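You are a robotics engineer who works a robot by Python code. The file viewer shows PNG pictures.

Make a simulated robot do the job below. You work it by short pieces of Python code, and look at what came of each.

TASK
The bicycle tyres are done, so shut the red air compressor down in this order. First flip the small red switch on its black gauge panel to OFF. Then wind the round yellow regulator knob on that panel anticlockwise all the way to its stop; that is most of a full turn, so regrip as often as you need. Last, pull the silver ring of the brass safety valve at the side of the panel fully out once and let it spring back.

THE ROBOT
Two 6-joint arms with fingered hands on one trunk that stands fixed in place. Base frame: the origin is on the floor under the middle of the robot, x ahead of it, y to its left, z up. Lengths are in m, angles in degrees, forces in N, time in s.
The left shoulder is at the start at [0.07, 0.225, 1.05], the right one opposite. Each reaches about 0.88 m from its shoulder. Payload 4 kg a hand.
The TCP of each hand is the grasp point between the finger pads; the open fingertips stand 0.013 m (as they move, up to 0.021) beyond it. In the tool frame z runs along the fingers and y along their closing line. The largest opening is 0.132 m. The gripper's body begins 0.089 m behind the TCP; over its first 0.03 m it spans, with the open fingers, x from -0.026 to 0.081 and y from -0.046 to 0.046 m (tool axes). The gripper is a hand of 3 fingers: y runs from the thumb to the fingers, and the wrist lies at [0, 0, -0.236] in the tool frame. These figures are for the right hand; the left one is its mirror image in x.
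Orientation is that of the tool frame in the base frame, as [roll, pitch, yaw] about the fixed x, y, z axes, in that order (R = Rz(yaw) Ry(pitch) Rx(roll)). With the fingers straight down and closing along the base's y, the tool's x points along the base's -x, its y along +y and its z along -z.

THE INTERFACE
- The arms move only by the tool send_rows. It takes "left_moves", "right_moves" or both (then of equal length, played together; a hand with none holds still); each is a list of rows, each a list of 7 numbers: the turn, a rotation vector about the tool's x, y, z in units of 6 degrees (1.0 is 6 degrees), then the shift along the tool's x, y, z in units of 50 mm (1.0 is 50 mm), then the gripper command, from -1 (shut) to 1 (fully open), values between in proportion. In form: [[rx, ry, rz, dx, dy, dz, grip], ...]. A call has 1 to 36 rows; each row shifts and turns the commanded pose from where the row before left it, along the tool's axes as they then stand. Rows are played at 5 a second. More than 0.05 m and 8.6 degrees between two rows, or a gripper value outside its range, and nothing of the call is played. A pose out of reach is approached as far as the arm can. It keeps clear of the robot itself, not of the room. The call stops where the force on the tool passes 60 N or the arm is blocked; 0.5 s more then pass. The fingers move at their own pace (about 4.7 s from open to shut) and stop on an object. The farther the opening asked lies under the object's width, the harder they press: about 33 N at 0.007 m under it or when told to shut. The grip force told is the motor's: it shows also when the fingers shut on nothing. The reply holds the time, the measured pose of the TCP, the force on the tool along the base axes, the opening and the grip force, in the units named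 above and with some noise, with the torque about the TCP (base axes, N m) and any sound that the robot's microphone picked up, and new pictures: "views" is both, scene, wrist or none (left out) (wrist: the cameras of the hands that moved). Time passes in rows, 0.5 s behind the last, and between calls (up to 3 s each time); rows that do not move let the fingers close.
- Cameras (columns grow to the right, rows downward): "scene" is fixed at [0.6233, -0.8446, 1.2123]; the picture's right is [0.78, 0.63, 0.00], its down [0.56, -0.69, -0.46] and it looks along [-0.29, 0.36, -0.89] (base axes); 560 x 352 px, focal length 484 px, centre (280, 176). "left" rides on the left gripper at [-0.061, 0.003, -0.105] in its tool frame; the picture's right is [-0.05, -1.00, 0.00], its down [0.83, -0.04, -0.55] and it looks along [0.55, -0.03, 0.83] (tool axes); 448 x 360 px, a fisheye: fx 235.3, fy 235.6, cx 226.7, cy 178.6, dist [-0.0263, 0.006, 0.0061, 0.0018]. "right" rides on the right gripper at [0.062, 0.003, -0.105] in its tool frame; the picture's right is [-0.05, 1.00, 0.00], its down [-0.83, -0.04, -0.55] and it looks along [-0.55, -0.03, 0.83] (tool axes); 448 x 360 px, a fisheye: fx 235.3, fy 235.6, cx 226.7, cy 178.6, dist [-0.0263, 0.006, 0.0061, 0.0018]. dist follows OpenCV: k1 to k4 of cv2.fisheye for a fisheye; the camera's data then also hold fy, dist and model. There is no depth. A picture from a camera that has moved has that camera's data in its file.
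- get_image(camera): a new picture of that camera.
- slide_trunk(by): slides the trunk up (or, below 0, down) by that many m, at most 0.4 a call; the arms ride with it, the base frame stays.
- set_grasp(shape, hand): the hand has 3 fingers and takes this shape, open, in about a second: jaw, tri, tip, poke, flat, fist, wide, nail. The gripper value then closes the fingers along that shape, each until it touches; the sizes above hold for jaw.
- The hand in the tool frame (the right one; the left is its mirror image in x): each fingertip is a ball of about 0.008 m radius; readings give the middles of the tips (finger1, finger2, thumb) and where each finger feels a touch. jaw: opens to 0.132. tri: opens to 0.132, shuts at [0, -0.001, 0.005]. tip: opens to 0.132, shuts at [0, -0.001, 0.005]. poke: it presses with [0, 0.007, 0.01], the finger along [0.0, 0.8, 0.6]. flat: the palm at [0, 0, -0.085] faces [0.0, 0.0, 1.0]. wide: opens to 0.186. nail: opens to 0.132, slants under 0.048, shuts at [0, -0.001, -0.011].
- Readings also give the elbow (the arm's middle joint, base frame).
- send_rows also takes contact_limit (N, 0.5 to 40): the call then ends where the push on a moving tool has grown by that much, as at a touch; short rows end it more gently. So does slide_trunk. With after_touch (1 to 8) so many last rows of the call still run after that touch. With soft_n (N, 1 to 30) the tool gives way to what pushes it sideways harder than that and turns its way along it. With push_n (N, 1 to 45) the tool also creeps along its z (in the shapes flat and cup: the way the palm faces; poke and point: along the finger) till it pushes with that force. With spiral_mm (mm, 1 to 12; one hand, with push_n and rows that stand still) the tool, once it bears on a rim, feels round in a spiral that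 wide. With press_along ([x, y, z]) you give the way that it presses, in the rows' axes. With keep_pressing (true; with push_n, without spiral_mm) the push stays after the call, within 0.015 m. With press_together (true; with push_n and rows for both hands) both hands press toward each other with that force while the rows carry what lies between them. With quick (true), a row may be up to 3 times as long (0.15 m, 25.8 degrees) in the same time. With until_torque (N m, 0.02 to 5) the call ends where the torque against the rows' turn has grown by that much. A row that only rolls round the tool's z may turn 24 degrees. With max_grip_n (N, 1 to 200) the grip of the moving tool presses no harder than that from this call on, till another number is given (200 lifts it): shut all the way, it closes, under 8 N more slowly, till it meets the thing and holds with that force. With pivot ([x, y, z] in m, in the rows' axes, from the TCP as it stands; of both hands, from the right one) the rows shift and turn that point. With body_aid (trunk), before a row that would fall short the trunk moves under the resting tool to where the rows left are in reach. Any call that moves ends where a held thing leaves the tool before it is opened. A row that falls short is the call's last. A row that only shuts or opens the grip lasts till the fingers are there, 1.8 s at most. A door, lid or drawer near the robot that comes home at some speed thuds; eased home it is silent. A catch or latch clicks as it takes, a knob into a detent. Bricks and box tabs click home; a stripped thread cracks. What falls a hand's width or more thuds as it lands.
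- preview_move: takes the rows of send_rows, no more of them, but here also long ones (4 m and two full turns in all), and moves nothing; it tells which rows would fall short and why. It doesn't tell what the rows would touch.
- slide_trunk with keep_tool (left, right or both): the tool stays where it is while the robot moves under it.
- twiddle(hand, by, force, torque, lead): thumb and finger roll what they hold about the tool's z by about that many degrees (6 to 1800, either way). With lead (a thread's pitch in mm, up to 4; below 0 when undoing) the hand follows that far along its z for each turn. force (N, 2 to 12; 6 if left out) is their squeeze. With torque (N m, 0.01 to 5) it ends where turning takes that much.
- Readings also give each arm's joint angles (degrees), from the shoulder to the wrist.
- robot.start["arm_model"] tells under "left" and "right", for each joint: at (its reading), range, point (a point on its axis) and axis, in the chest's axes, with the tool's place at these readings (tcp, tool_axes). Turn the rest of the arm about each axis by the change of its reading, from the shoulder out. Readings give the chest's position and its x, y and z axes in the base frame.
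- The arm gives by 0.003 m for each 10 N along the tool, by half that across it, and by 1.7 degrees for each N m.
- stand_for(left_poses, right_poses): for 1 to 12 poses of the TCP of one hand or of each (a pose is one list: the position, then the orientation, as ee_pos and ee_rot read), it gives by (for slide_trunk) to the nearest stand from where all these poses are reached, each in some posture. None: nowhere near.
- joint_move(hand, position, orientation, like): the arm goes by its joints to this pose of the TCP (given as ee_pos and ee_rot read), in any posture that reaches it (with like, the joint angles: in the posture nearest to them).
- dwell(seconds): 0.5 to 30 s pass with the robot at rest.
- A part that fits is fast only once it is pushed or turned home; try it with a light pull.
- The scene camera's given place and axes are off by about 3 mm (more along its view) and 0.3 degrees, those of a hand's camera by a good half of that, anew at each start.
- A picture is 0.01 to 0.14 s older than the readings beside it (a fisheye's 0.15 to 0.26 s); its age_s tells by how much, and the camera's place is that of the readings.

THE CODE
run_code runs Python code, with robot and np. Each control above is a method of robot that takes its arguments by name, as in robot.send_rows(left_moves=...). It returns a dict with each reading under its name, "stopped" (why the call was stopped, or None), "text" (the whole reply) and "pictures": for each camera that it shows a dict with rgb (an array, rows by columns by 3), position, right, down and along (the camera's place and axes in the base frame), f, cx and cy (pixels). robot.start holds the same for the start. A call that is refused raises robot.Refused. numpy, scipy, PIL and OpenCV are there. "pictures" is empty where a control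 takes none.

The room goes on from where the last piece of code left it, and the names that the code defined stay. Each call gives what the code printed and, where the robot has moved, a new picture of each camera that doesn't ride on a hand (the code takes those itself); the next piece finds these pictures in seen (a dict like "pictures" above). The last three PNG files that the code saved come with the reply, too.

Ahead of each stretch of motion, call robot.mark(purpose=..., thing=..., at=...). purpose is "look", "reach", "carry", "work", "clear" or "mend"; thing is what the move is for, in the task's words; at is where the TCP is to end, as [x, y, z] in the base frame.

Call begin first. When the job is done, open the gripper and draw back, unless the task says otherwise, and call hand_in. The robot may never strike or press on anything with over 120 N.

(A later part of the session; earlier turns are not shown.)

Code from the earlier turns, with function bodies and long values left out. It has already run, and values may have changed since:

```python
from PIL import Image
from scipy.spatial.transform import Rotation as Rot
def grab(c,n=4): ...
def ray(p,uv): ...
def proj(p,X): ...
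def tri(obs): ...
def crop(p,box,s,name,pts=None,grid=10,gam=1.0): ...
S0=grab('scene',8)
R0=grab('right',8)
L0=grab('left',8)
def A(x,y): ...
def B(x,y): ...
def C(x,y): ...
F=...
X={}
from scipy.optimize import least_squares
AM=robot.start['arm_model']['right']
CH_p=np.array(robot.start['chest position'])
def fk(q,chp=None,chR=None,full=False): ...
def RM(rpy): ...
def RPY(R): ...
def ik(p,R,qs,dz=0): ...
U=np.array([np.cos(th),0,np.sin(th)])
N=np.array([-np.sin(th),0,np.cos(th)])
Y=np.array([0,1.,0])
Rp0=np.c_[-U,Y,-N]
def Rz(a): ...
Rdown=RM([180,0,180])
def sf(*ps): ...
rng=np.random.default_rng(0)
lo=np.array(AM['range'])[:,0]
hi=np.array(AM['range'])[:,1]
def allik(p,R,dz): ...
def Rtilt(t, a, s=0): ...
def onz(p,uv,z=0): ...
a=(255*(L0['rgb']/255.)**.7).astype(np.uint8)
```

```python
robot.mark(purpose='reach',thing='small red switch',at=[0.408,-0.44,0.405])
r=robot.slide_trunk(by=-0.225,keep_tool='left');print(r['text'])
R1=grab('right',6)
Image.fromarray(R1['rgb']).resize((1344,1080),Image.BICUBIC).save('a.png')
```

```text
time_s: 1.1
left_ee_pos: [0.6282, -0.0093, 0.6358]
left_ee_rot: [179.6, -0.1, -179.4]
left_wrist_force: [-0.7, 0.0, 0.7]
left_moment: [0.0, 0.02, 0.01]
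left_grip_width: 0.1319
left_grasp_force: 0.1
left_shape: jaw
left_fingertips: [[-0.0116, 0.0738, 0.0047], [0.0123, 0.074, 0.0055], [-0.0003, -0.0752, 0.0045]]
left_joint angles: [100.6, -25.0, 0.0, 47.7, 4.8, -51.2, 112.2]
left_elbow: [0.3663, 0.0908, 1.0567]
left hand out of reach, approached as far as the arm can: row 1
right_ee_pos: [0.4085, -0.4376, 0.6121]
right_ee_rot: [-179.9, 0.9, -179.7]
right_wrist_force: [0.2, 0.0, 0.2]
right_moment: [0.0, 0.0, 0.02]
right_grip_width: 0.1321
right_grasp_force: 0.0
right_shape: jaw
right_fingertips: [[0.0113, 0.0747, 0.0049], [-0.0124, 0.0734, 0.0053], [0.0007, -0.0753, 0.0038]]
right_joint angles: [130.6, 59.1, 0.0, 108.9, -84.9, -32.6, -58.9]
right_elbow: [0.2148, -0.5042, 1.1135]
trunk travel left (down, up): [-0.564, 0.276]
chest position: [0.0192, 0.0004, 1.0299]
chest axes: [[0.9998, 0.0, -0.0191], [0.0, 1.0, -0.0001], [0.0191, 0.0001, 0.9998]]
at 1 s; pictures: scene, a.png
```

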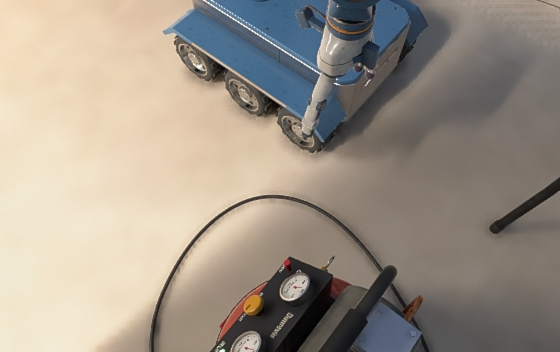

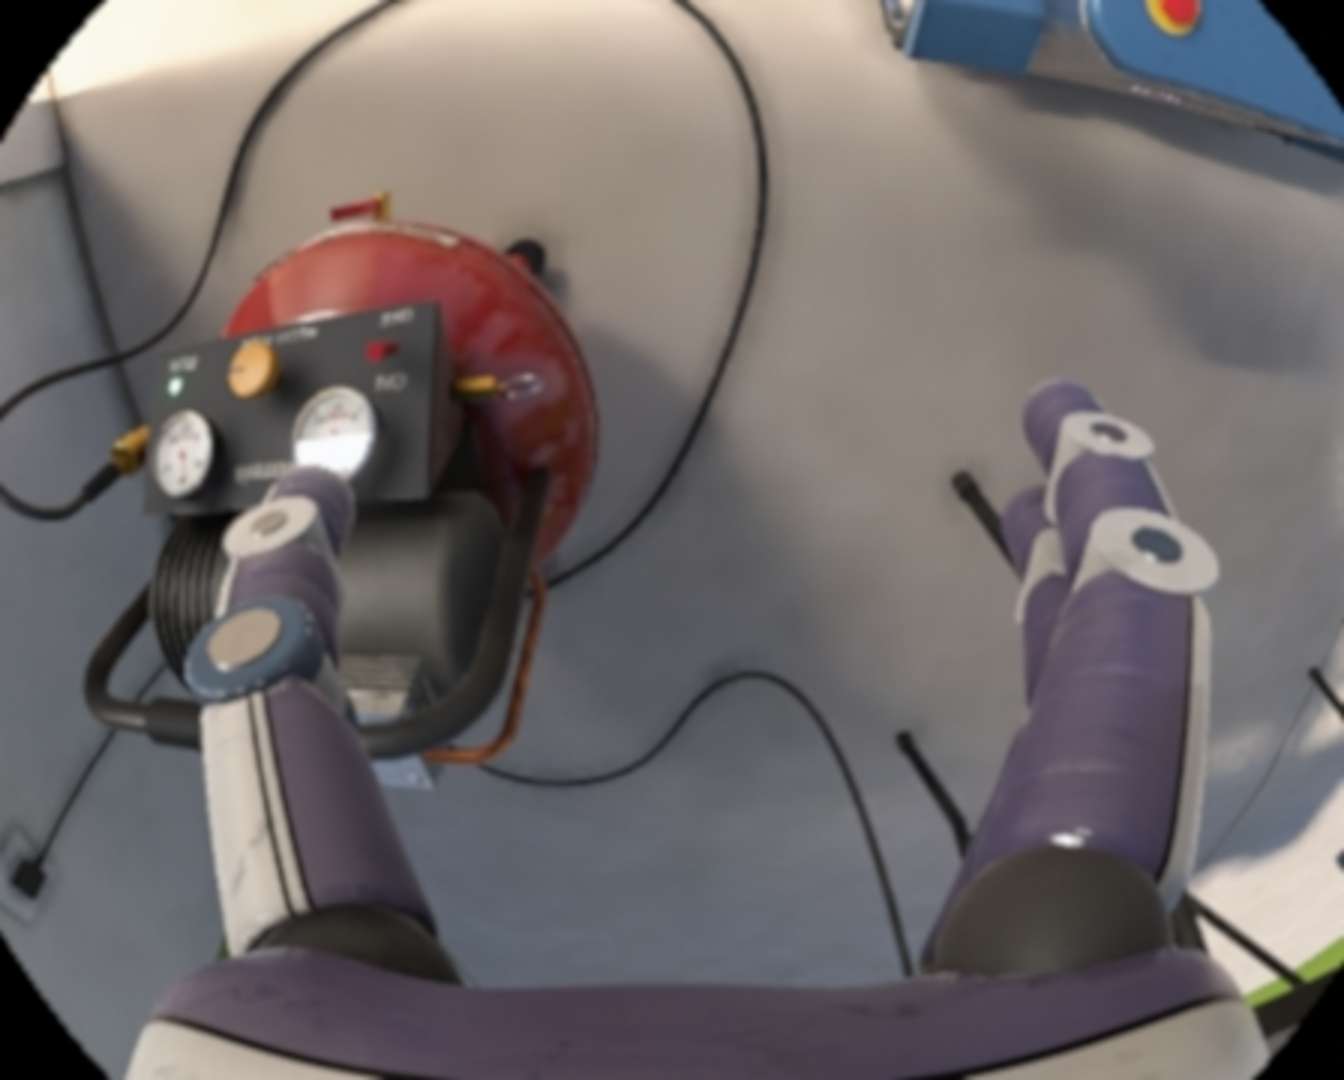

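```python
last=r
def pose(r,h='right'): return np.array(r[h+'_ee_pos']),RM(r[h+'_ee_rot'])
def G(w): return float(np.clip(w/0.132*2-1,-1,1))
def rows_from(p,R,way):
    rows=[]
    for pp,RR,g in way:
        rv=Rot.from_matrix(R.T@RR).as_rotvec(degrees=True)/6; d=R.T@(pp-p)/.05
        rows.append([float(v) for v in list(rv)+list(d)+[g]]);p,R=pp,RR
    return rows
def line(p,R,p2,R2,n,g,ease=True):
    rv=Rot.from_matrix(R.T@R2).as_rotvec();out=[]
    for i in range(1,n+1):
        s=i/n
        if ease: s=.5*s+.5*(3*s*s-2*s**3)
        out.append((p+(p2-p)*s,R@Rot.from_rotvec(rv*s).as_matrix(),g))
    return out
O=X['corner_lo']
def PN(u,v,n): return O+u*U-v*Y+n*N
qn=np.array(last['right_joint angles']);dzn=last['chest position'][2]-CH_p[2]
pn,Rn=pose(last);pm,Rm=fk(qn,CH_p+[0,0,dzn]);off=pn-pm;print(off)
for dz in [-.22,-.23]:
  for t in [30,35,40]:
    Rs=Rtilt(t,90)
    for nm,f in [('pre',PN(.0606,.026,.029)+[0,0,.04]),('start',PN(.0606,.026,.029)),('end',PN(.028,.026,.029)),('up',PN(.04,.035,.055))]:
        p=f-Rs@[-.012,.038,.012]
        q,e=ik(p-off,Rm@Rn.T@Rs,[100,60,0,70,-100,20,30],dz);print(dz,t,nm,p.round(3),q.round(0),round(e,2))
  for h in [.04,.005]:
    q,e=ik(X['knob_top']+h*N-off,Rm@Rn.T@Rtilt(40,185),[100,60,0,70,-100,20,130],dz);print('knob',q.round(0),round(e,2))
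pl,Rl=pose(last,'left')
print(robot.preview_move(left_moves=rows_from(pl,Rl,line(pl,Rl,np.array([.55,.06,.61]),Rl,6,1)))['text'])
```

```text
[ 0.0128699   0.00101658 -0.00678805]
-0.22 30 pre [ 0.436 -0.611  0.383] [ 135.   90.    0.   83. -243.   16.  152.] 0.96
-0.22 30 start [ 0.436 -0.611  0.343] [ 109.   71.    0.   80. -117.   13.   47.] 0.0
-0.22 30 end [ 0.411 -0.611  0.322] [ 103.   71.    0.   79. -103.   18.   34.] 0.0
-0.22 30 up [ 0.403 -0.62   0.35 ] [ 126.   90.    0.   82. -213.   10.  122.] 0.38
-0.22 35 pre [ 0.437 -0.611  0.38 ] [ 131.   90.    0.   83. -212.    9.  122.] 0.99
-0.22 35 start [ 0.437 -0.611  0.34 ] [104.  71.   0.  79. -98.  21.  29.] 0.0
-0.22 35 end [ 0.412 -0.611  0.319] [ 97.  69.   0.  79. -90.  27.  24.] 0.0
-0.22 35 up [ 0.404 -0.62   0.346] [ 123.   90.    0.   82. -156.    9.   66.] 0.1
-0.22 40 pre [ 0.438 -0.611  0.376] [ 127.   90.    0.   83. -147.    9.   57.] 0.68
-0.22 40 start [ 0.438 -0.611  0.336] [ 99.  68.   0.  78. -87.  30.  22.] 0.0
-0.22 40 end [ 0.413 -0.611  0.315] [ 91.  66.   0.  77. -82.  36.  20.] 0.0
-0.22 40 up [ 0.406 -0.62   0.343] [ 108.   80.    0.   81. -101.   23.   22.] 0.0
knob [  85.   66.    0.   52. -107.   43.  151.] 0.0
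knob [ 69.  58.   0.  39. -95.  48. 156.] 0.0
-0.23 30 pre [ 0.436 -0.611  0.383] [ 136.   90.    0.   82. -243.   19.  152.] 1.59
-0.23 30 start [ 0.436 -0.611  0.343] [ 114.   75.    0.   81. -136.    9.   61.] 0.0
-0.23 30 end [ 0.411 -0.611  0.322] [ 108.   75.    0.   81. -113.   13.   39.] 0.0
-0.23 30 up [ 0.403 -0.62   0.35 ] [ 128.   90.    0.   81. -215.   12.  125.] 1.11
-0.23 35 pre [ 0.437 -0.611  0.38 ] [ 132.   90.    0.   82. -216.   11.  125.] 1.69
-0.23 35 start [ 0.437 -0.611  0.34 ] [ 110.   75.    0.   81. -105.   16.   32.] 0.0
-0.23 35 end [ 0.412 -0.611  0.319] [103.  73.   0.  81. -95.  22.  24.] 0.0
-0.23 35 up [ 0.404 -0.62   0.346] [ 123.   90.    0.   81. -163.   10.   74.] 0.88
-0.23 40 pre [ 0.438 -0.611  0.376] [ 128.   90.    0.   82. -156.    9.   66.] 1.43
-0.23 40 start [ 0.438 -0.611  0.336] [104.  72.   0.  80. -91.  26.  21.] 0.0
-0.23 40 end [ 0.413 -0.611  0.315] [ 96.  70.   0.  79. -86.  33.  19.] 0.0
-0.23 40 up [ 0.406 -0.62   0.343] [ 120.   90.    0.   82. -125.   14.   36.] 0.33
knob [  90.   69.    0.   54. -113.   41.  151.] 0.0
knob [ 74.  60.   0.  43. -99.  47. 155.] 0.0
left hand would fall short: row 5, 6 (row 5: the arm would meet the robot's body; short by 0.02 m and 0.0 degrees; the last pose is in reach with the trunk moved by 0.05 m; with body_aid the robot looks for a place from which the rows are in reach)
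left fingertips at the last pose, as now bent (base frame): [[0.561, 0.134, 0.605], [0.537, 0.134, 0.605], [0.551, -0.015, 0.605]]
at 1 s; pictures: scene
```

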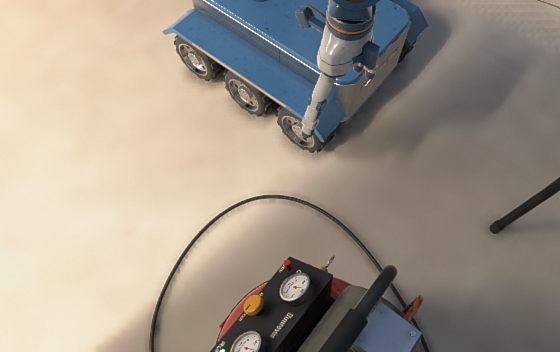

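```python
for tgt in [[.56,.10,.60],[.55,.12,.61],[.56,.06,.57]]:
    print(tgt,robot.preview_move(left_moves=rows_from(pl,Rl,line(pl,Rl,np.array(tgt),Rl,6,1)))['text'])
Rc=Rm@Rn.T
def Rlean(s,a=90,t=40): return Rot.from_rotvec(-U*np.radians(s)).as_matrix()@Rtilt(t,a)
for dz in [-.21,-.22]:
  for s in [0,10,20,30]:
    Rs=Rlean(s)
    for nm,f in [('pre',PN(.0606,.026,.029)+[0,0,.04]),('start',PN(.0606,.026,.029)),('end',PN(.028,.026,.029)),('up',PN(.04,.035,.055))]:
        p=f-Rs@[-.012,.038,.012]
        q,e=ik(p-off,Rc@Rs,[100,60,0,70,-100,20,30],dz);print(dz,s,nm,p.round(3),q.round(0),round(e,2))
  for h in [.04,.005]:
    q,e=ik(X['knob_top']+h*N-off,Rc@Rtilt(40,185),[100,60,0,70,-100,20,130],dz);print('knob',q.round(0),round(e,2))
```

```text
[0.56, 0.1, 0.6] every row is in reach
left fingertips at the last pose, as now bent (base frame): [[0.572, 0.174, 0.595], [0.548, 0.174, 0.594], [0.561, 0.025, 0.595]]
[0.55, 0.12, 0.61] every row is in reach
left fingertips at the last pose, as now bent (base frame): [[0.562, 0.194, 0.605], [0.538, 0.194, 0.604], [0.551, 0.045, 0.605]]
[0.56, 0.06, 0.57] every row is in reach
left fingertips at the last pose, as now bent (base frame): [[0.572, 0.134, 0.565], [0.548, 0.134, 0.565], [0.561, -0.015, 0.565]]
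-0.21 0 pre [ 0.438 -0.611  0.376] [ 121.   86.    0.   84. -119.   11.   34.] 0.0
-0.21 0 start [ 0.438 -0.611  0.336] [ 94.  65.   0.  77. -84.  33.  22.] 0.0
-0.21 0 end [ 0.413 -0.611  0.315] [ 87.  63.   0.  75. -79.  39.  21.] 0.0
-0.21 0 up [ 0.406 -0.62   0.343] [100.  74.   0.  79. -92.  30.  21.] 0.0
-0.21 10 pre [ 0.439 -0.609  0.375] [121.  85.   0.  91. -36.  15. -49.] 0.0
-0.21 10 start [ 0.439 -0.609  0.335] [ 96.  64.   0.  85. -53.  33.  -7.] 0.0
-0.21 10 end [ 0.415 -0.609  0.314] [ 89.  62.   0.  83. -53.  38.  -3.] 0.0
-0.21 10 up [ 0.407 -0.618  0.341] [102.  74.   0.  87. -58.  29. -13.] 0.0
-0.21 20 pre [ 0.441 -0.608  0.373] [110.  72.   0.  96. -22.  34. -47.] 0.0
-0.21 20 start [ 0.441 -0.608  0.333] [ 94.  58.   0.  89. -27.  41. -24.] 0.0
-0.21 20 end [ 0.416 -0.608  0.312] [ 88.  56.   0.  88. -29.  45. -19.] 0.0
-0.21 20 up [ 0.409 -0.617  0.339] [ 98.  67.   0.  92. -31.  40. -30.] 0.0
-0.21 30 pre [ 0.443 -0.607  0.371] [102.  59.   0.  98.  -8.  49. -44.] 0.0
-0.21 30 start [ 0.443 -0.607  0.331] [ 90.  49.   0.  91.  -8.  50. -30.] 0.0
-0.21 30 end [ 0.418 -0.607  0.31 ] [ 84.  48.   0.  90. -10.  53. -25.] 0.0
-0.21 30 up [ 0.41  -0.616  0.337] [ 92.  57.   0.  95. -13.  52. -33.] 0.0
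knob [  80.   64.    0.   49. -103.   46.  151.] 0.0
knob [ 65.  56.   0.  36. -92.  50. 158.] 0.0
-0.22 0 pre [ 0.438 -0.611  0.376] [ 127.   90.    0.   83. -147.    9.   57.] 0.68
-0.22 0 start [ 0.438 -0.611  0.336] [ 99.  68.   0.  78. -87.  30.  22.] 0.0
-0.22 0 end [ 0.413 -0.611  0.315] [ 91.  66.   0.  77. -82.  36.  20.] 0.0
-0.22 0 up [ 0.406 -0.62   0.343] [ 108.   80.    0.   81. -101.   23.   22.] 0.0
-0.22 10 pre [ 0.439 -0.609  0.375] [127.  90.   0.  92. -21.  13. -69.] 0.7
-0.22 10 start [ 0.439 -0.609  0.335] [100.  67.   0.  86. -53.  30. -11.] 0.0
-0.22 10 end [ 0.415 -0.609  0.314] [ 93.  65.   0.  85. -54.  36.  -7.] 0.0
-0.22 10 up [ 0.407 -0.618  0.341] [110.  81.   0.  89. -56.  23. -23.] 0.0
-0.22 20 pre [ 0.441 -0.608  0.373] [117.  78.   0.  98. -18.  32. -59.] 0.0
-0.22 20 start [ 0.441 -0.608  0.333] [ 97.  61.   0.  91. -27.  40. -28.] 0.0
-0.22 20 end [ 0.416 -0.608  0.312] [ 91.  59.   0.  90. -29.  44. -22.] 0.0
-0.22 20 up [ 0.409 -0.617  0.339] [103.  71.   0.  94. -30.  38. -36.] 0.0
-0.22 30 pre [ 0.443 -0.607  0.371] [105.  62.   0. 100.  -8.  48. -48.] 0.0
-0.22 30 start [ 0.443 -0.607  0.331] [ 93.  51.   0.  93.  -8.  50. -33.] 0.0
-0.22 30 end [ 0.418 -0.607  0.31 ] [ 87.  50.   0.  92. -10.  53. -28.] 0.0
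-0.22 30 up [ 0.41  -0.616  0.337] [ 96.  59.   0.  96. -13.  51. -37.] 0.0
knob [  85.   66.    0.   52. -107.   43.  151.] 0.0
knob [ 69.  58.   0.  39. -95.  48. 156.] 0.0
at 1 s; pictures: scene
```

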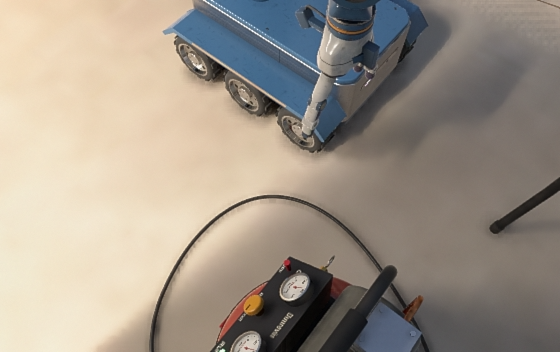

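```python
Rs=Rtilt(40,90)
for p in [[.438,-.611,.336],[.445,-.58,.35],[.45,-.55,.35],[.46,-.55,.36],[.46,-.53,.35],[.465,-.56,.37]]:
    q,e=ik(np.array(p)-off,Rc@Rs,[100,60,0,70,-100,20,30],-.21);print(p,q.round(0),round(e,2))
ppre=np.array([.46,-.555,.362])
qpre,e=ik(ppre-off,Rc@Rs,[100,60,0,70,-100,20,30],-.21)
for s in np.linspace(0,1,6):
    p,R,pts=fk(qn+(qpre-qn)*s,CH_p+[0,0,dzn],full=True);print((p+off).round(3),R[:,2].round(2),pts[3].round(2))
print(tri([(S0,np.array([391,271.])),(R0,np.array([160,228.]))]), tri([(S0,np.array([356,310.])),(R0,np.array([112,241.]))]))
```

```text
[0.438, -0.611, 0.336] [ 94.  65.   0.  76. -83.  34.  22.] 0.0
[0.445, -0.58, 0.35] [103.  69.   0.  85. -78.  27.  10.] 0.0
[0.45, -0.55, 0.35] [104.  68.   0.  90. -67.  27.  -1.] 0.0
[0.46, -0.55, 0.36] [107.  69.   0.  91. -67.  24.  -2.] 0.0
[0.46, -0.53, 0.35] [103.  65.   0.  93. -60.  29.  -5.] 0.0
[0.465, -0.56, 0.37] [111.  72.   0.  90. -72.  20.   0.] 0.0
[ 0.408 -0.438  0.612] [ 0.04 -0.   -1.  ] [ 0.21 -0.5   1.12]
[ 0.425 -0.44   0.589] [ 0.15  0.08 -0.99] [ 0.21 -0.51  1.1 ]
[ 0.44  -0.453  0.571] [ 0.28  0.13 -0.95] [ 0.21 -0.51  1.08]
[ 0.453 -0.477  0.558] [ 0.41  0.12 -0.9 ] [ 0.2  -0.52  1.06]
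[ 0.46  -0.512  0.552] [ 0.54  0.08 -0.84] [ 0.19 -0.52  1.05]
[ 0.46  -0.555  0.552] [ 0.66 -0.   -0.75] [ 0.18 -0.53  1.04]
(array([ 0.62191016, -0.56304389,  0.46815648]), [array([ 0.7, -0.2]), array([-0.5, -0.4])]) (array([ 0.61871793, -0.65083327,  0.49963545]), [array([ 5.3, -0.9]), array([-3.5, -2.9])])
at 1 s; pictures: none, as the robot has not moved
```

```python
def show(r,h='right'):
    global last; last=r
    print('\n'.join(l for l in r['text'].split('\n') if not l.startswith('left_' if h=='right' else 'right_') and not l.startswith('chest axes')),'\nstopped:',r['stopped'])
robot.mark(purpose='clear',thing='table edge ahead of the left hand',at=[.56,.10,.60])
r=robot.send_rows(left_moves=rows_from(pl,Rl,line(pl,Rl,np.array([.56,.10,.60]),Rl,6,1)));show(r,'left')
assert r['stopped'] is None
robot.mark(purpose='reach',thing='small red switch',at=[float(v) for v in ppre])
r=robot.joint_move(hand='right',position=[float(v) for v in ppre+[0,0,.19]],orientation=[float(v) for v in RPY(Rs)],like=[float(v) for v in qpre]);show(r)
assert r['stopped'] is None and np.linalg.norm(pose(r)[0]-ppre-[0,0,.19])<.005
r=robot.slide_trunk(by=-0.19);print(r['text']);last=r
R2=grab('right',6)
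Image.fromarray(R2['rgb']).resize((1344,1080),Image.BICUBIC).save('a.png')
```

```text
time_s: 3.5
left_ee_pos: [0.559, 0.0999, 0.5996]
left_ee_rot: [179.7, 0.0, -179.4]
left_wrist_force: [0.2, -0.7, 0.5]
left_moment: [0.0, 0.03, 0.0]
left_grip_width: 0.1319
left_grasp_force: 0.1
left_shape: jaw
left_fingertips: [[-0.0116, 0.0738, 0.0047], [0.0123, 0.074, 0.0055], [-0.0003, -0.0752, 0.0045]]
left_joint angles: [110.8, -18.6, 0.0, 81.8, 12.5, -27.6, 97.0]
left_elbow: [0.365, 0.1237, 1.1116]
left joints allow a turn about the tool's z of: [270.0, -70.0]
trunk travel left (down, up): [-0.564, 0.276]
chest position: [0.0192, 0.0002, 1.0299] 
stopped: None
time_s: 6.2
right_ee_pos: [0.461, -0.555, 0.5521]
right_ee_rot: [139.7, 0.0, 90.0]
right_wrist_force: [0.2, -0.1, 0.3]
right_moment: [0.0, 0.0, 0.01]
right_grip_width: 0.1322
right_grasp_force: 0.1
right_shape: jaw
right_fingertips: [[0.0113, 0.0747, 0.0049], [-0.0124, 0.0734, 0.0053], [0.0007, -0.0753, 0.0038]]
right_joint angles: [107.9, 69.6, 0.0, 90.1, -69.5, 23.4, -0.2]
right_elbow: [0.1856, -0.529, 1.038]
trunk travel left (down, up): [-0.564, 0.276]
chest position: [0.0191, 0.0002, 1.0299] 
stopped: None
time_s: 9.0
left_ee_pos: [0.5598, 0.1007, 0.4103]
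left_ee_rot: [179.6, 0.1, -179.4]
left_wrist_force: [0.2, -0.1, -0.2]
left_moment: [-0.02, 0.01, 0.0]
left_grip_width: 0.1319
left_grasp_force: 0.0
left_shape: jaw
left_fingertips: [[-0.0116, 0.0738, 0.0047], [0.0123, 0.074, 0.0055], [-0.0003, -0.0752, 0.0045]]
left_joint angles: [110.5, -18.3, 0.0, 80.9, 12.1, -28.1, 97.2]
left_elbow: [0.3666, 0.1235, 0.9194]
right_ee_pos: [0.4592, -0.5547, 0.3624]
right_ee_rot: [140.0, -0.1, 90.2]
right_wrist_force: [-0.5, 0.1, -1.0]
right_moment: [0.0, 0.0, -0.01]
right_grip_width: 0.1322
right_grasp_force: 0.0
right_shape: jaw
right_fingertips: [[0.0113, 0.0747, 0.0049], [-0.0124, 0.0734, 0.0053], [0.0007, -0.0753, 0.0038]]
right_joint angles: [107.8, 68.9, 0.0, 89.7, -69.9, 23.2, 1.0]
right_elbow: [0.1887, -0.5249, 0.8485]
trunk travel left (down, up): [-0.374, 0.466]
chest position: [0.0166, -0.0004, 0.8394]
chest axes: [[0.9998, 0.0, -0.0192], [0.0, 1.0, 0.0], [0.0192, 0.0, 0.9998]]
at 9 s; pictures: scene, a.png
```

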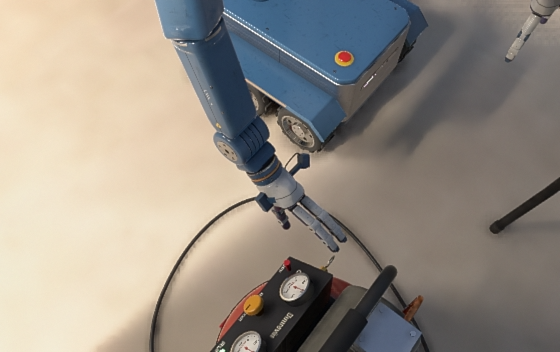

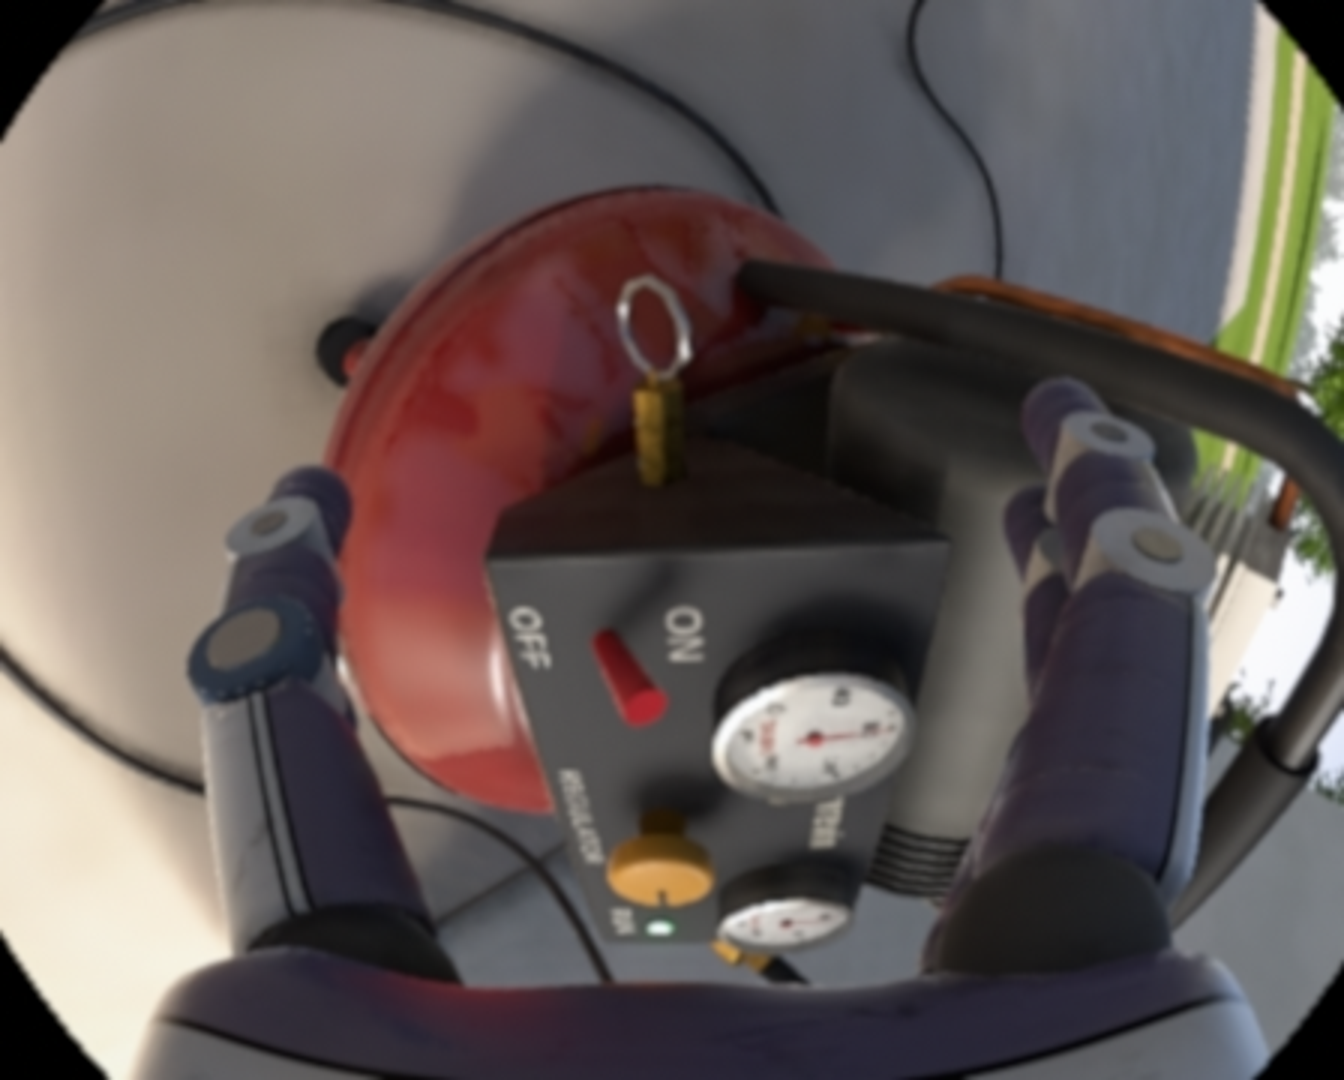

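```python
S2=grab('scene',6)
p,R=pose(last)
crop(S2,(220,120,370,280),7,'a.png',pts=[p+R@np.array(v) for v in last['right_fingertips']]+[p+R@[.062,.003,-.105],p+R@[0,0,-.236],p+R@[0,0,-.089]],gam=.7)
crop(R2,(150,170,330,325),7,'b.png',pts=[X[k] for k in X],gam=.7)
crop(R2,(180,80,260,170),10,'c.png',pts=[X[k] for k in X],gam=.7)
```

```text
at 9 s; pictures: a.png, b.png, c.png
```

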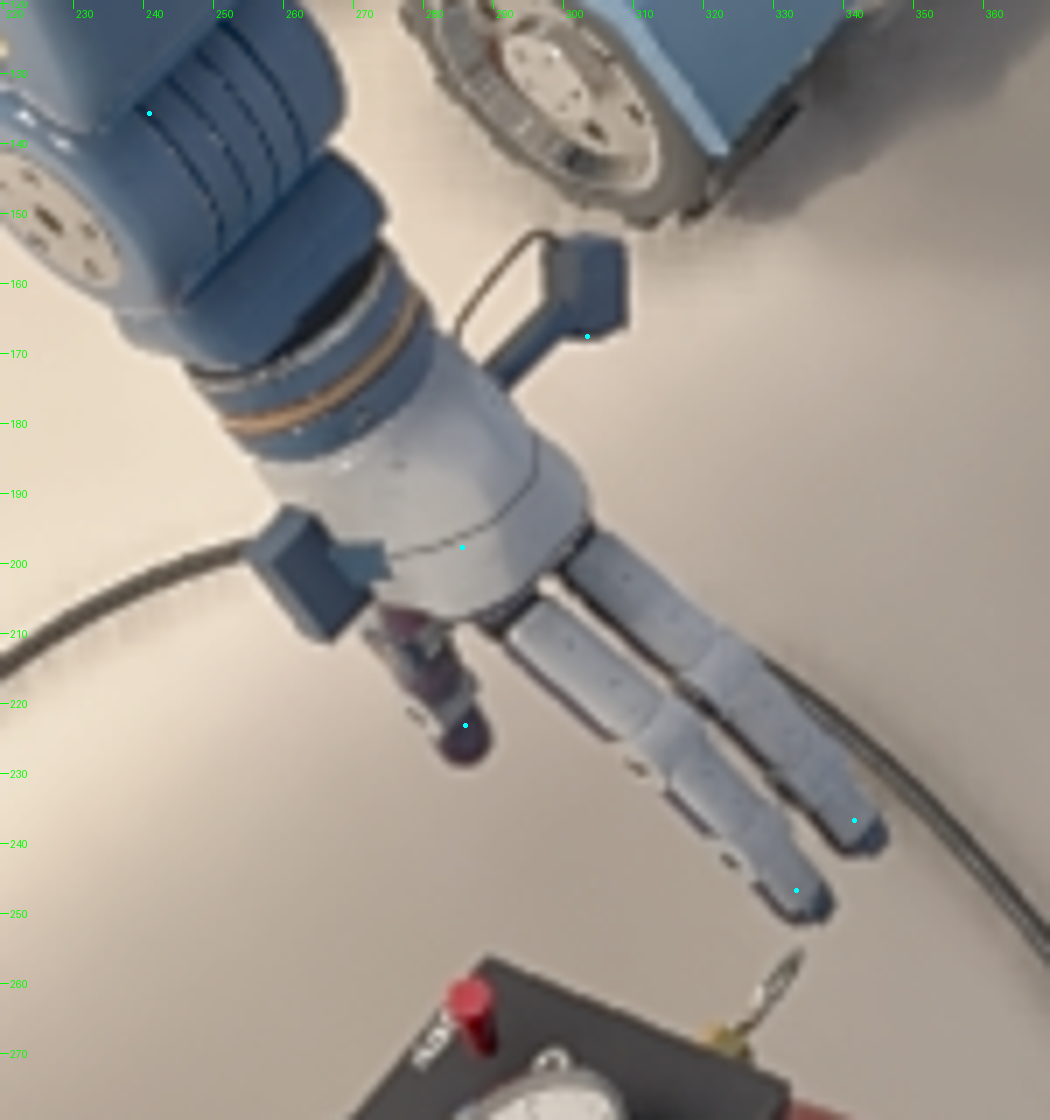

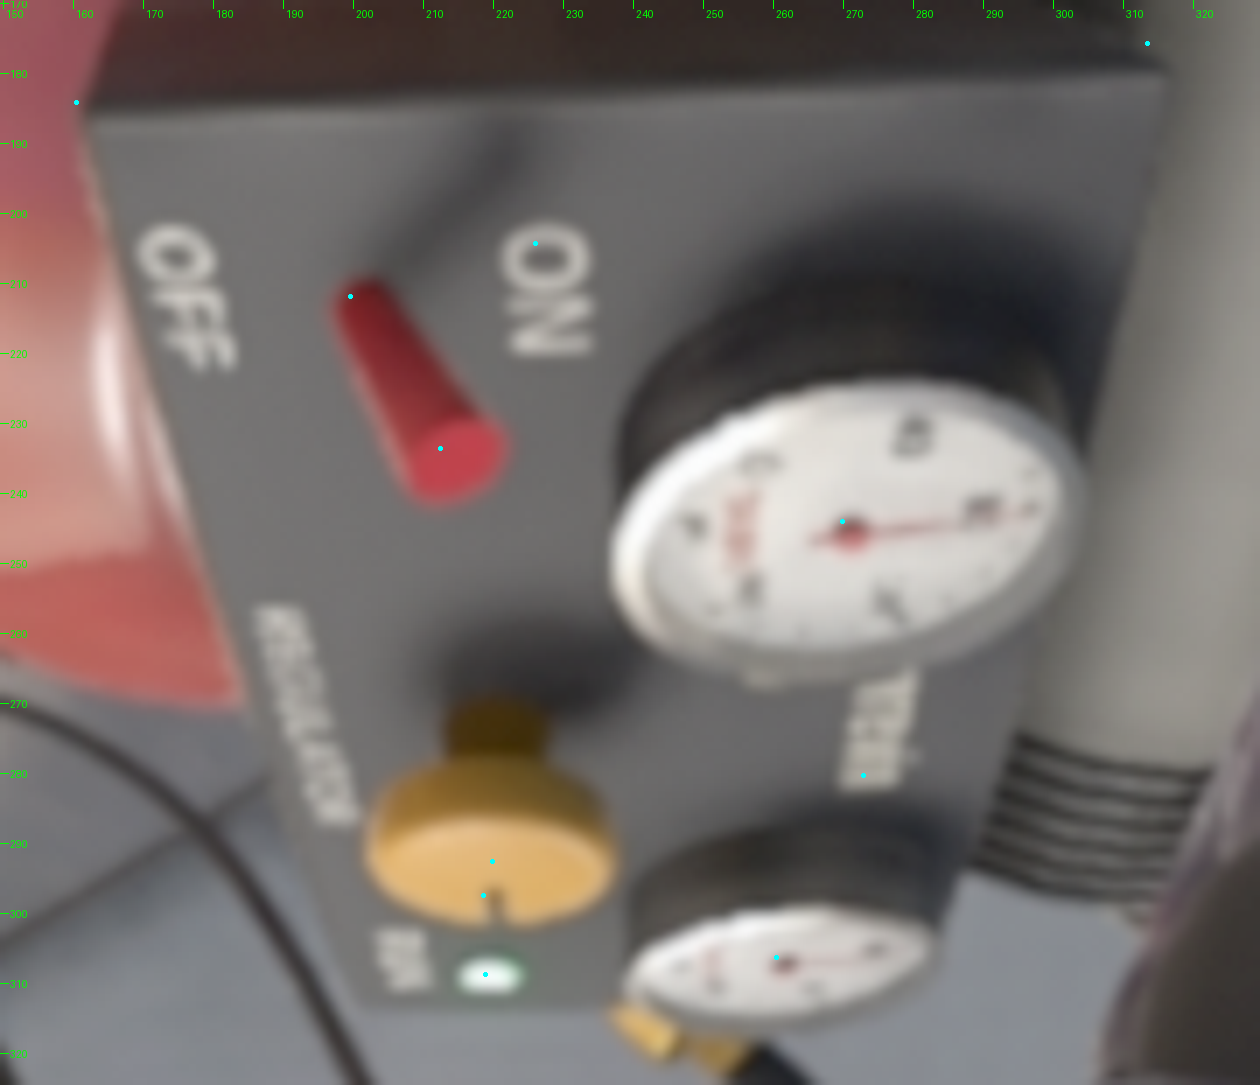

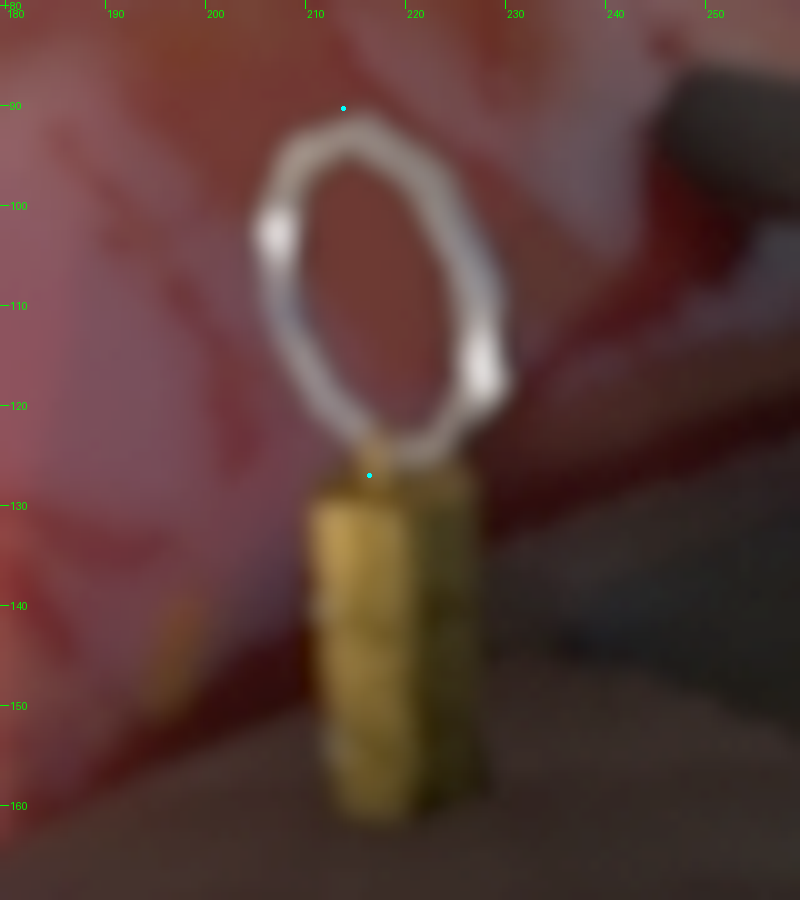

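```python
def D(x,y): return (R2,np.array([150+x/7-.5,170+y/7-.5]))
def E(x,y): return (R2,np.array([180+x/10-.5,80+y/10-.5]))
add={'corner_lo':D(82,120),'corner_hi':D(1168,70),'sw_tip':D(456,461),'knob_top':D(491,868),'knob_mark':D(495,905),'g1':D(851,533),'g2':D(785,965),'led':D(490,975),'logo_end':D(868,790),'O':D(546,260),'ring_end':E(350,117)}
for k in add: F[k].append(add[k])
F['ring_c']=[A(886,167),B(948,461),E(380,292)]
for k in ['sw_base','valve_end']: F.pop(k)
def corr(p,c):
    Rcam=np.c_[p['right'],p['down'],p['along']]; q=dict(p)
    q['position']=p['position']+Rcam@c[:3]; Rn_=Rcam@Rot.from_rotvec(c[3:]).as_matrix()
    q['right'],q['down'],q['along']=Rn_.T; return q
def cid(p): return 0 if p.get('model')!='fisheye' else (2 if p is L0 else 1)
KN=[]
def bundle():
    global CC
    ks=list(F); x0=np.r_[np.zeros(18),np.concatenate([tri(F[k])[0] for k in ks])]
    sig=np.r_[[.003,.003,.006],[.005]*3,[.0018]*3,[.003]*3,[.0018]*3,[.003]*3]
    def f(x):
        res=[x[:18]/sig]
        for i,k in enumerate(ks):
            for p,uv in F[k]:
                c=cid(p);res.append((proj(corr(p,x[6*c:6*c+6]),x[18+3*i:21+3*i])-uv)/(.4 if c==0 else .6))
        for p,uv,P_,s in KN:
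            c=cid(p);res.append((proj(corr(p,x[6*c:6*c+6]),P_)-uv)/s)
        return np.concatenate(res)
    s=least_squares(f,x0,loss='soft_l1',x_scale=.001);CC=s.x[:18].reshape(3,6);print((CC*1000).round(1),np.sqrt(np.mean(s.fun**2)))
    for i,k in enumerate(ks): X[k]=s.x[18+3*i:21+3*i]
    for k in ks: d=X[k]-O;print(k,X[k].round(4),np.round([d@U,-d[1],d@N],4))
def cc(p): return corr(p,CC[cid(p)])
bundle()
p,R=pose(last)
def ball(pc,c,r=.008):
    d=c-pc['position'];d/=np.linalg.norm(d);a=np.cross(d,[0,0,1.]);a/=np.linalg.norm(a);b=np.cross(d,a)
    return [c+r*(np.cos(t)*a+np.sin(t)*b) for t in np.linspace(0,6.283,24,endpoint=False)]
pts=sum([ball(cc(R2),p+R@np.array(v)) for v in last['right_fingertips']],[])
crop(cc(R2),(70,110,400,230),4,'a.png',pts=pts,gam=.7,grid=20)
```

```text
[[-0.2 -0.4  0.2  0.1  0.  -0.8]
 [-0.8 -0.9 -0.  -0.4 -0.6 -0.1]
 [ 0.3  0.3 -0.1 -0.6  0.6  0.3]] 0.4418433672948451
corner_lo [ 0.4464 -0.5976  0.2913] [-0.      0.0006  0.0011]
corner_hi [ 0.5431 -0.5977  0.3717] [0.1258 0.0007 0.0005]
sw_tip [ 0.4596 -0.6235  0.3414] [0.0423 0.0265 0.0309]
knob_top [ 0.4592 -0.7217  0.3368] [0.0391 0.1246 0.0277]
knob_mark [ 0.4571 -0.7307  0.3383] [0.0384 0.1337 0.0301]
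g1 [ 0.5035 -0.6544  0.3617] [0.089  0.0574 0.0182]
g2 [ 0.5034 -0.7868  0.3611] [0.0886 0.1898 0.0179]
ring_end [ 0.5148 -0.5368  0.2806] [ 0.0455 -0.0602 -0.0512]
led [ 0.4673 -0.8139  0.3145] [0.0309 0.2168 0.0054]
logo_end [ 0.5244 -0.7464  0.3578] [0.1026 0.1493 0.0019]
O [ 0.4853 -0.6193  0.3264] [0.0523 0.0222 0.0029]
ring_c [ 0.5144 -0.552   0.2839] [ 0.0473 -0.045  -0.0483]
at 9 s; pictures: a.png
```

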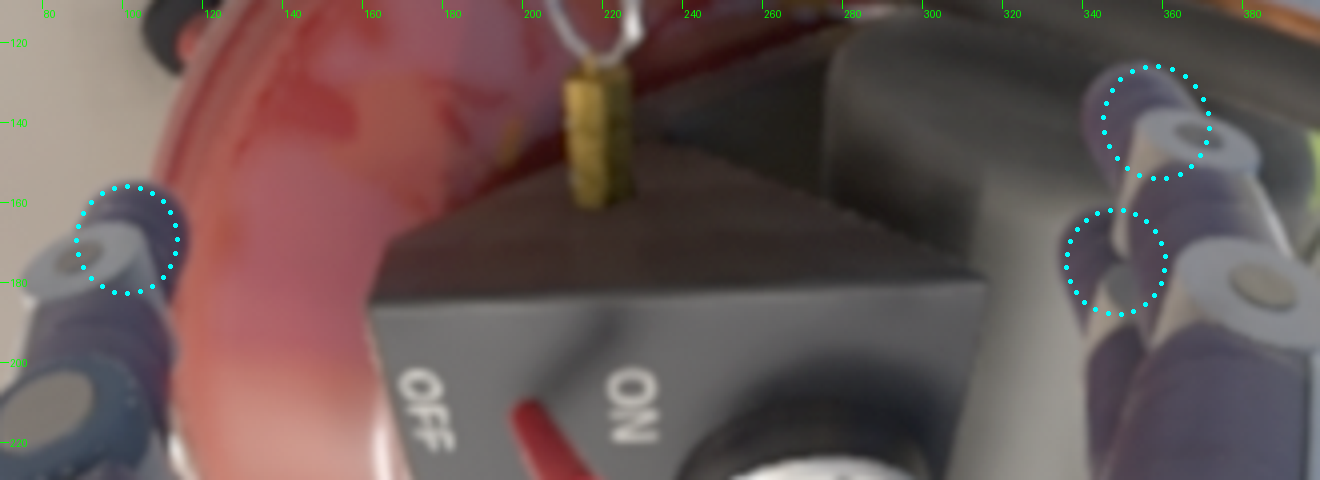

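```python
def pn_(x): d=np.array(x)-O;return np.round([d@U,-d[1],d@N],4)
def tips(r):
    p,R=pose(r);return [p+R@np.array(v) for v in r['right_fingertips']]
p,R=pose(last)
tgt=PN(.0625,.0262,.029)-Rs@[-.012,.037,.012]
robot.mark(purpose='reach',thing='small red switch',at=[float(v) for v in tgt])
rows=rows_from(p,R,line(p,R,tgt,Rs,13,G(.058)))
print(robot.preview_move(right_moves=rows)['text'])
r=robot.send_rows(right_moves=rows);show(r)
print([pn_(t) for t in tips(r)])
R3=grab('right',4)
crop(cc(R3),(120,100,340,300),5,'a.png',pts=[X[k] for k in X]+sum([ball(cc(R3),t) for t in tips(r)],[]),gam=.8,grid=20)
crop(grab('scene',4),(220,200,360,330),7,'b.png',gam=.7)
```

```text
every row is in reach
right fingertips at the last pose, as now bent (base frame): [[0.501, -0.6, 0.382], [0.501, -0.624, 0.382], [0.386, -0.611, 0.287]]
time_s: 12.0
right_ee_pos: [0.4416, -0.611, 0.3376]
right_ee_rot: [139.9, -0.1, 90.1]
right_wrist_force: [0.0, -0.3, -0.6]
right_moment: [-0.05, -0.01, 0.01]
right_grip_width: 0.0572
right_grasp_force: 0.0
right_shape: jaw
right_fingertips: [[0.0119, 0.0364, 0.0056], [-0.0118, 0.0358, 0.0048], [0.0003, -0.0385, 0.005]]
right_joint angles: [93.9, 64.1, 0.0, 75.8, -83.7, 33.3, 23.8]
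right_elbow: [0.2101, -0.5174, 0.8219]
right joints allow a turn about the tool's z of: [140.0, -190.0]
trunk travel left (down, up): [-0.374, 0.466]
chest position: [0.0165, -0.0005, 0.8394] 
stopped: None
[array([0.0625, 0.0021, 0.0341]), array([0.0619, 0.0258, 0.0348]), array([-0.0124,  0.0137,  0.0345])]
at 12 s; pictures: scene, a.png, b.png
```

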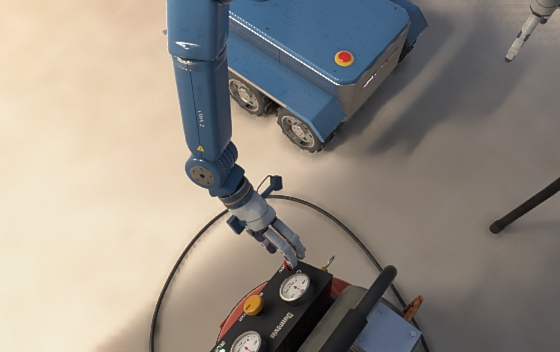

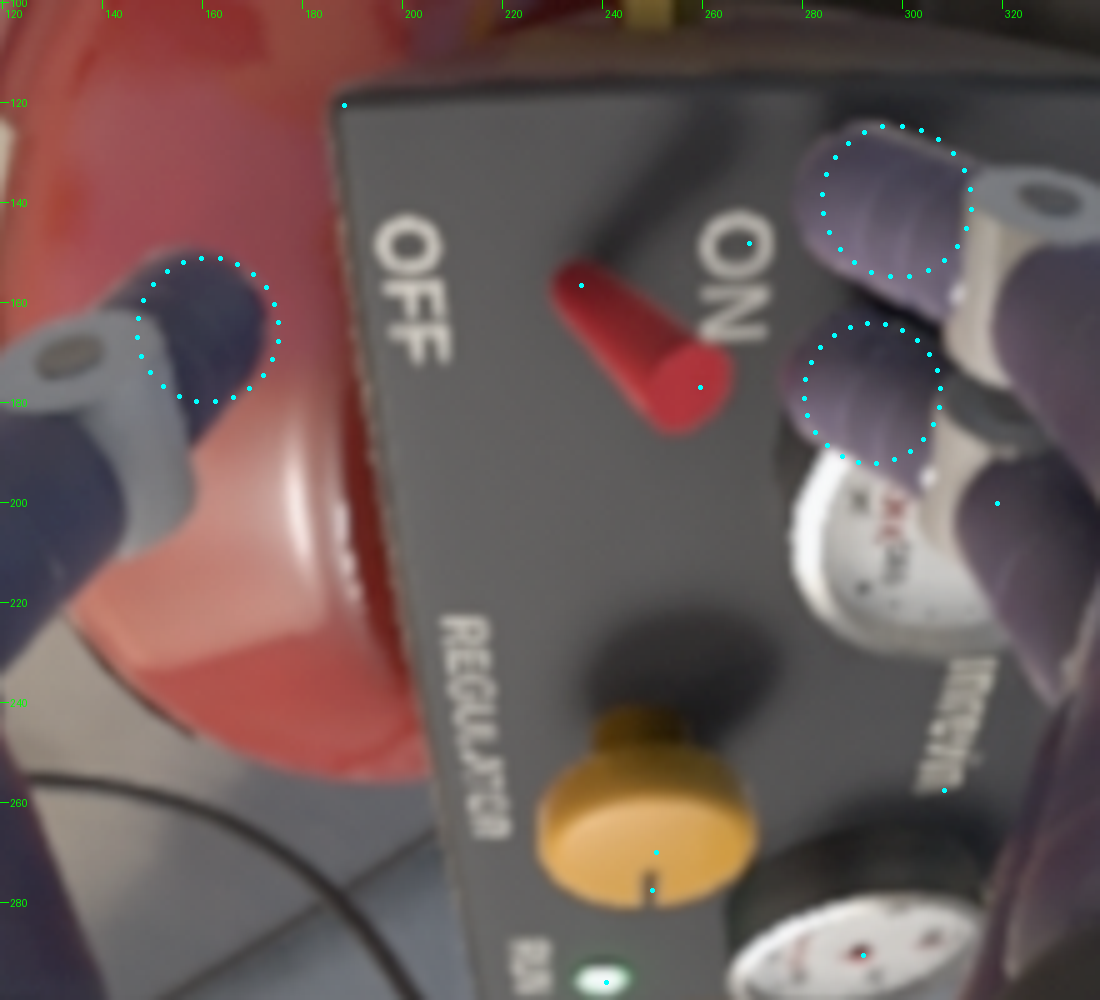

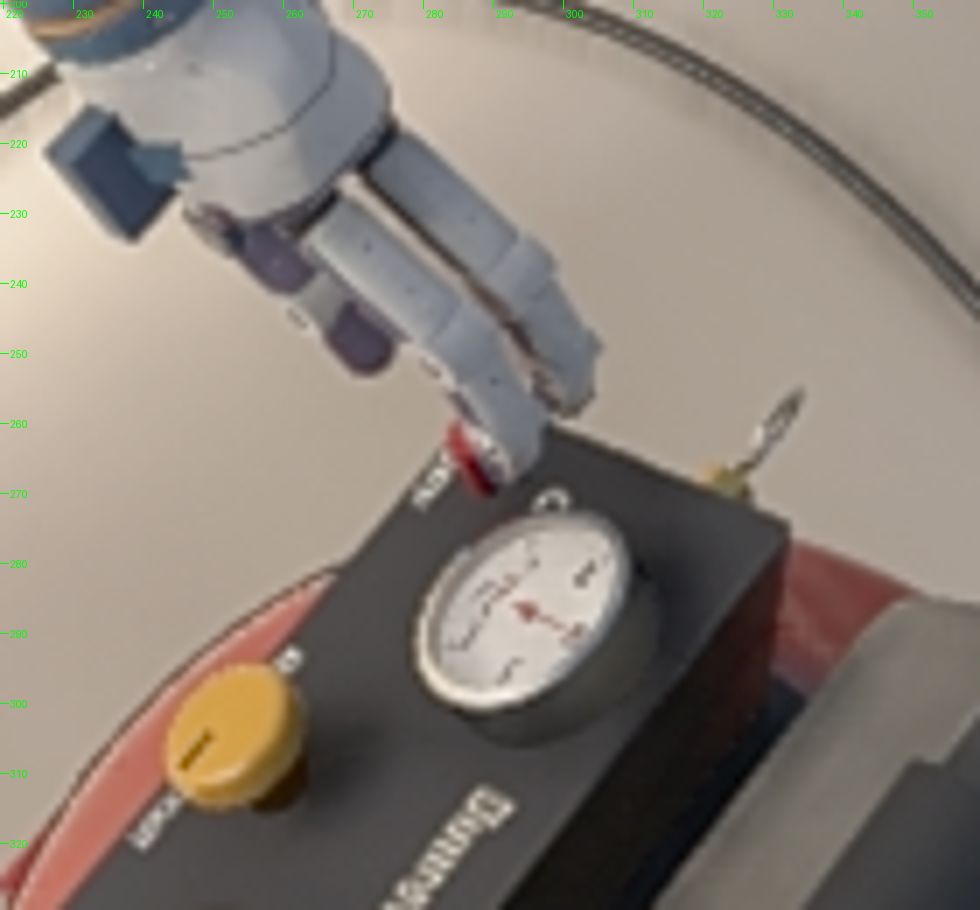

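```python
p,R=pose(last);f2=np.array(last['right_fingertips'][1])
path=[(.0605,.0315),(.0585,.029),(.055,.028),(.051,.028),(.047,.028),(.043,.028),(.039,.0275),(.036,.027)]
way=[(PN(u,.0265,n)-Rs@f2,Rs,G(.058)) for u,n in path]
robot.mark(purpose='work',thing='small red switch',at=[float(v) for v in way[-1][0]])
r=robot.send_rows(right_moves=rows_from(p,R,way),contact_limit=10);show(r)
print([pn_(t) for t in tips(r)])
R4=grab('right',4)
crop(cc(R4),(140,100,360,300),5,'a.png',gam=.8,grid=20)
crop(grab('scene',4),(210,222,350,352),7,'b.png',gam=.7)
```

```text
time_s: 14.1
right_ee_pos: [0.4253, -0.6123, 0.3139]
right_ee_rot: [140.1, 0.0, 89.7]
right_wrist_force: [0.4, 0.3, 0.1]
right_moment: [-0.02, -0.02, -0.02]
right_grip_width: 0.057
right_grasp_force: 0.1
right_shape: jaw
right_fingertips: [[0.0119, 0.0364, 0.0056], [-0.0121, 0.0353, 0.0054], [0.0003, -0.0385, 0.005]]
right_joint angles: [85.8, 60.5, 0.0, 72.9, -78.0, 39.1, 24.0]
right_elbow: [0.2292, -0.5069, 0.7987]
right joints allow a turn about the tool's z of: [140.0, -190.0]
trunk travel left (down, up): [-0.374, 0.466]
chest position: [0.0164, -0.0003, 0.8393]
heard: click 
stopped: None
[array([0.0348, 0.0035, 0.0262]), array([0.0336, 0.0275, 0.0265]), array([-0.0401,  0.0148,  0.027 ])]
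at 14 s; pictures: scene, a.png, b.png
```

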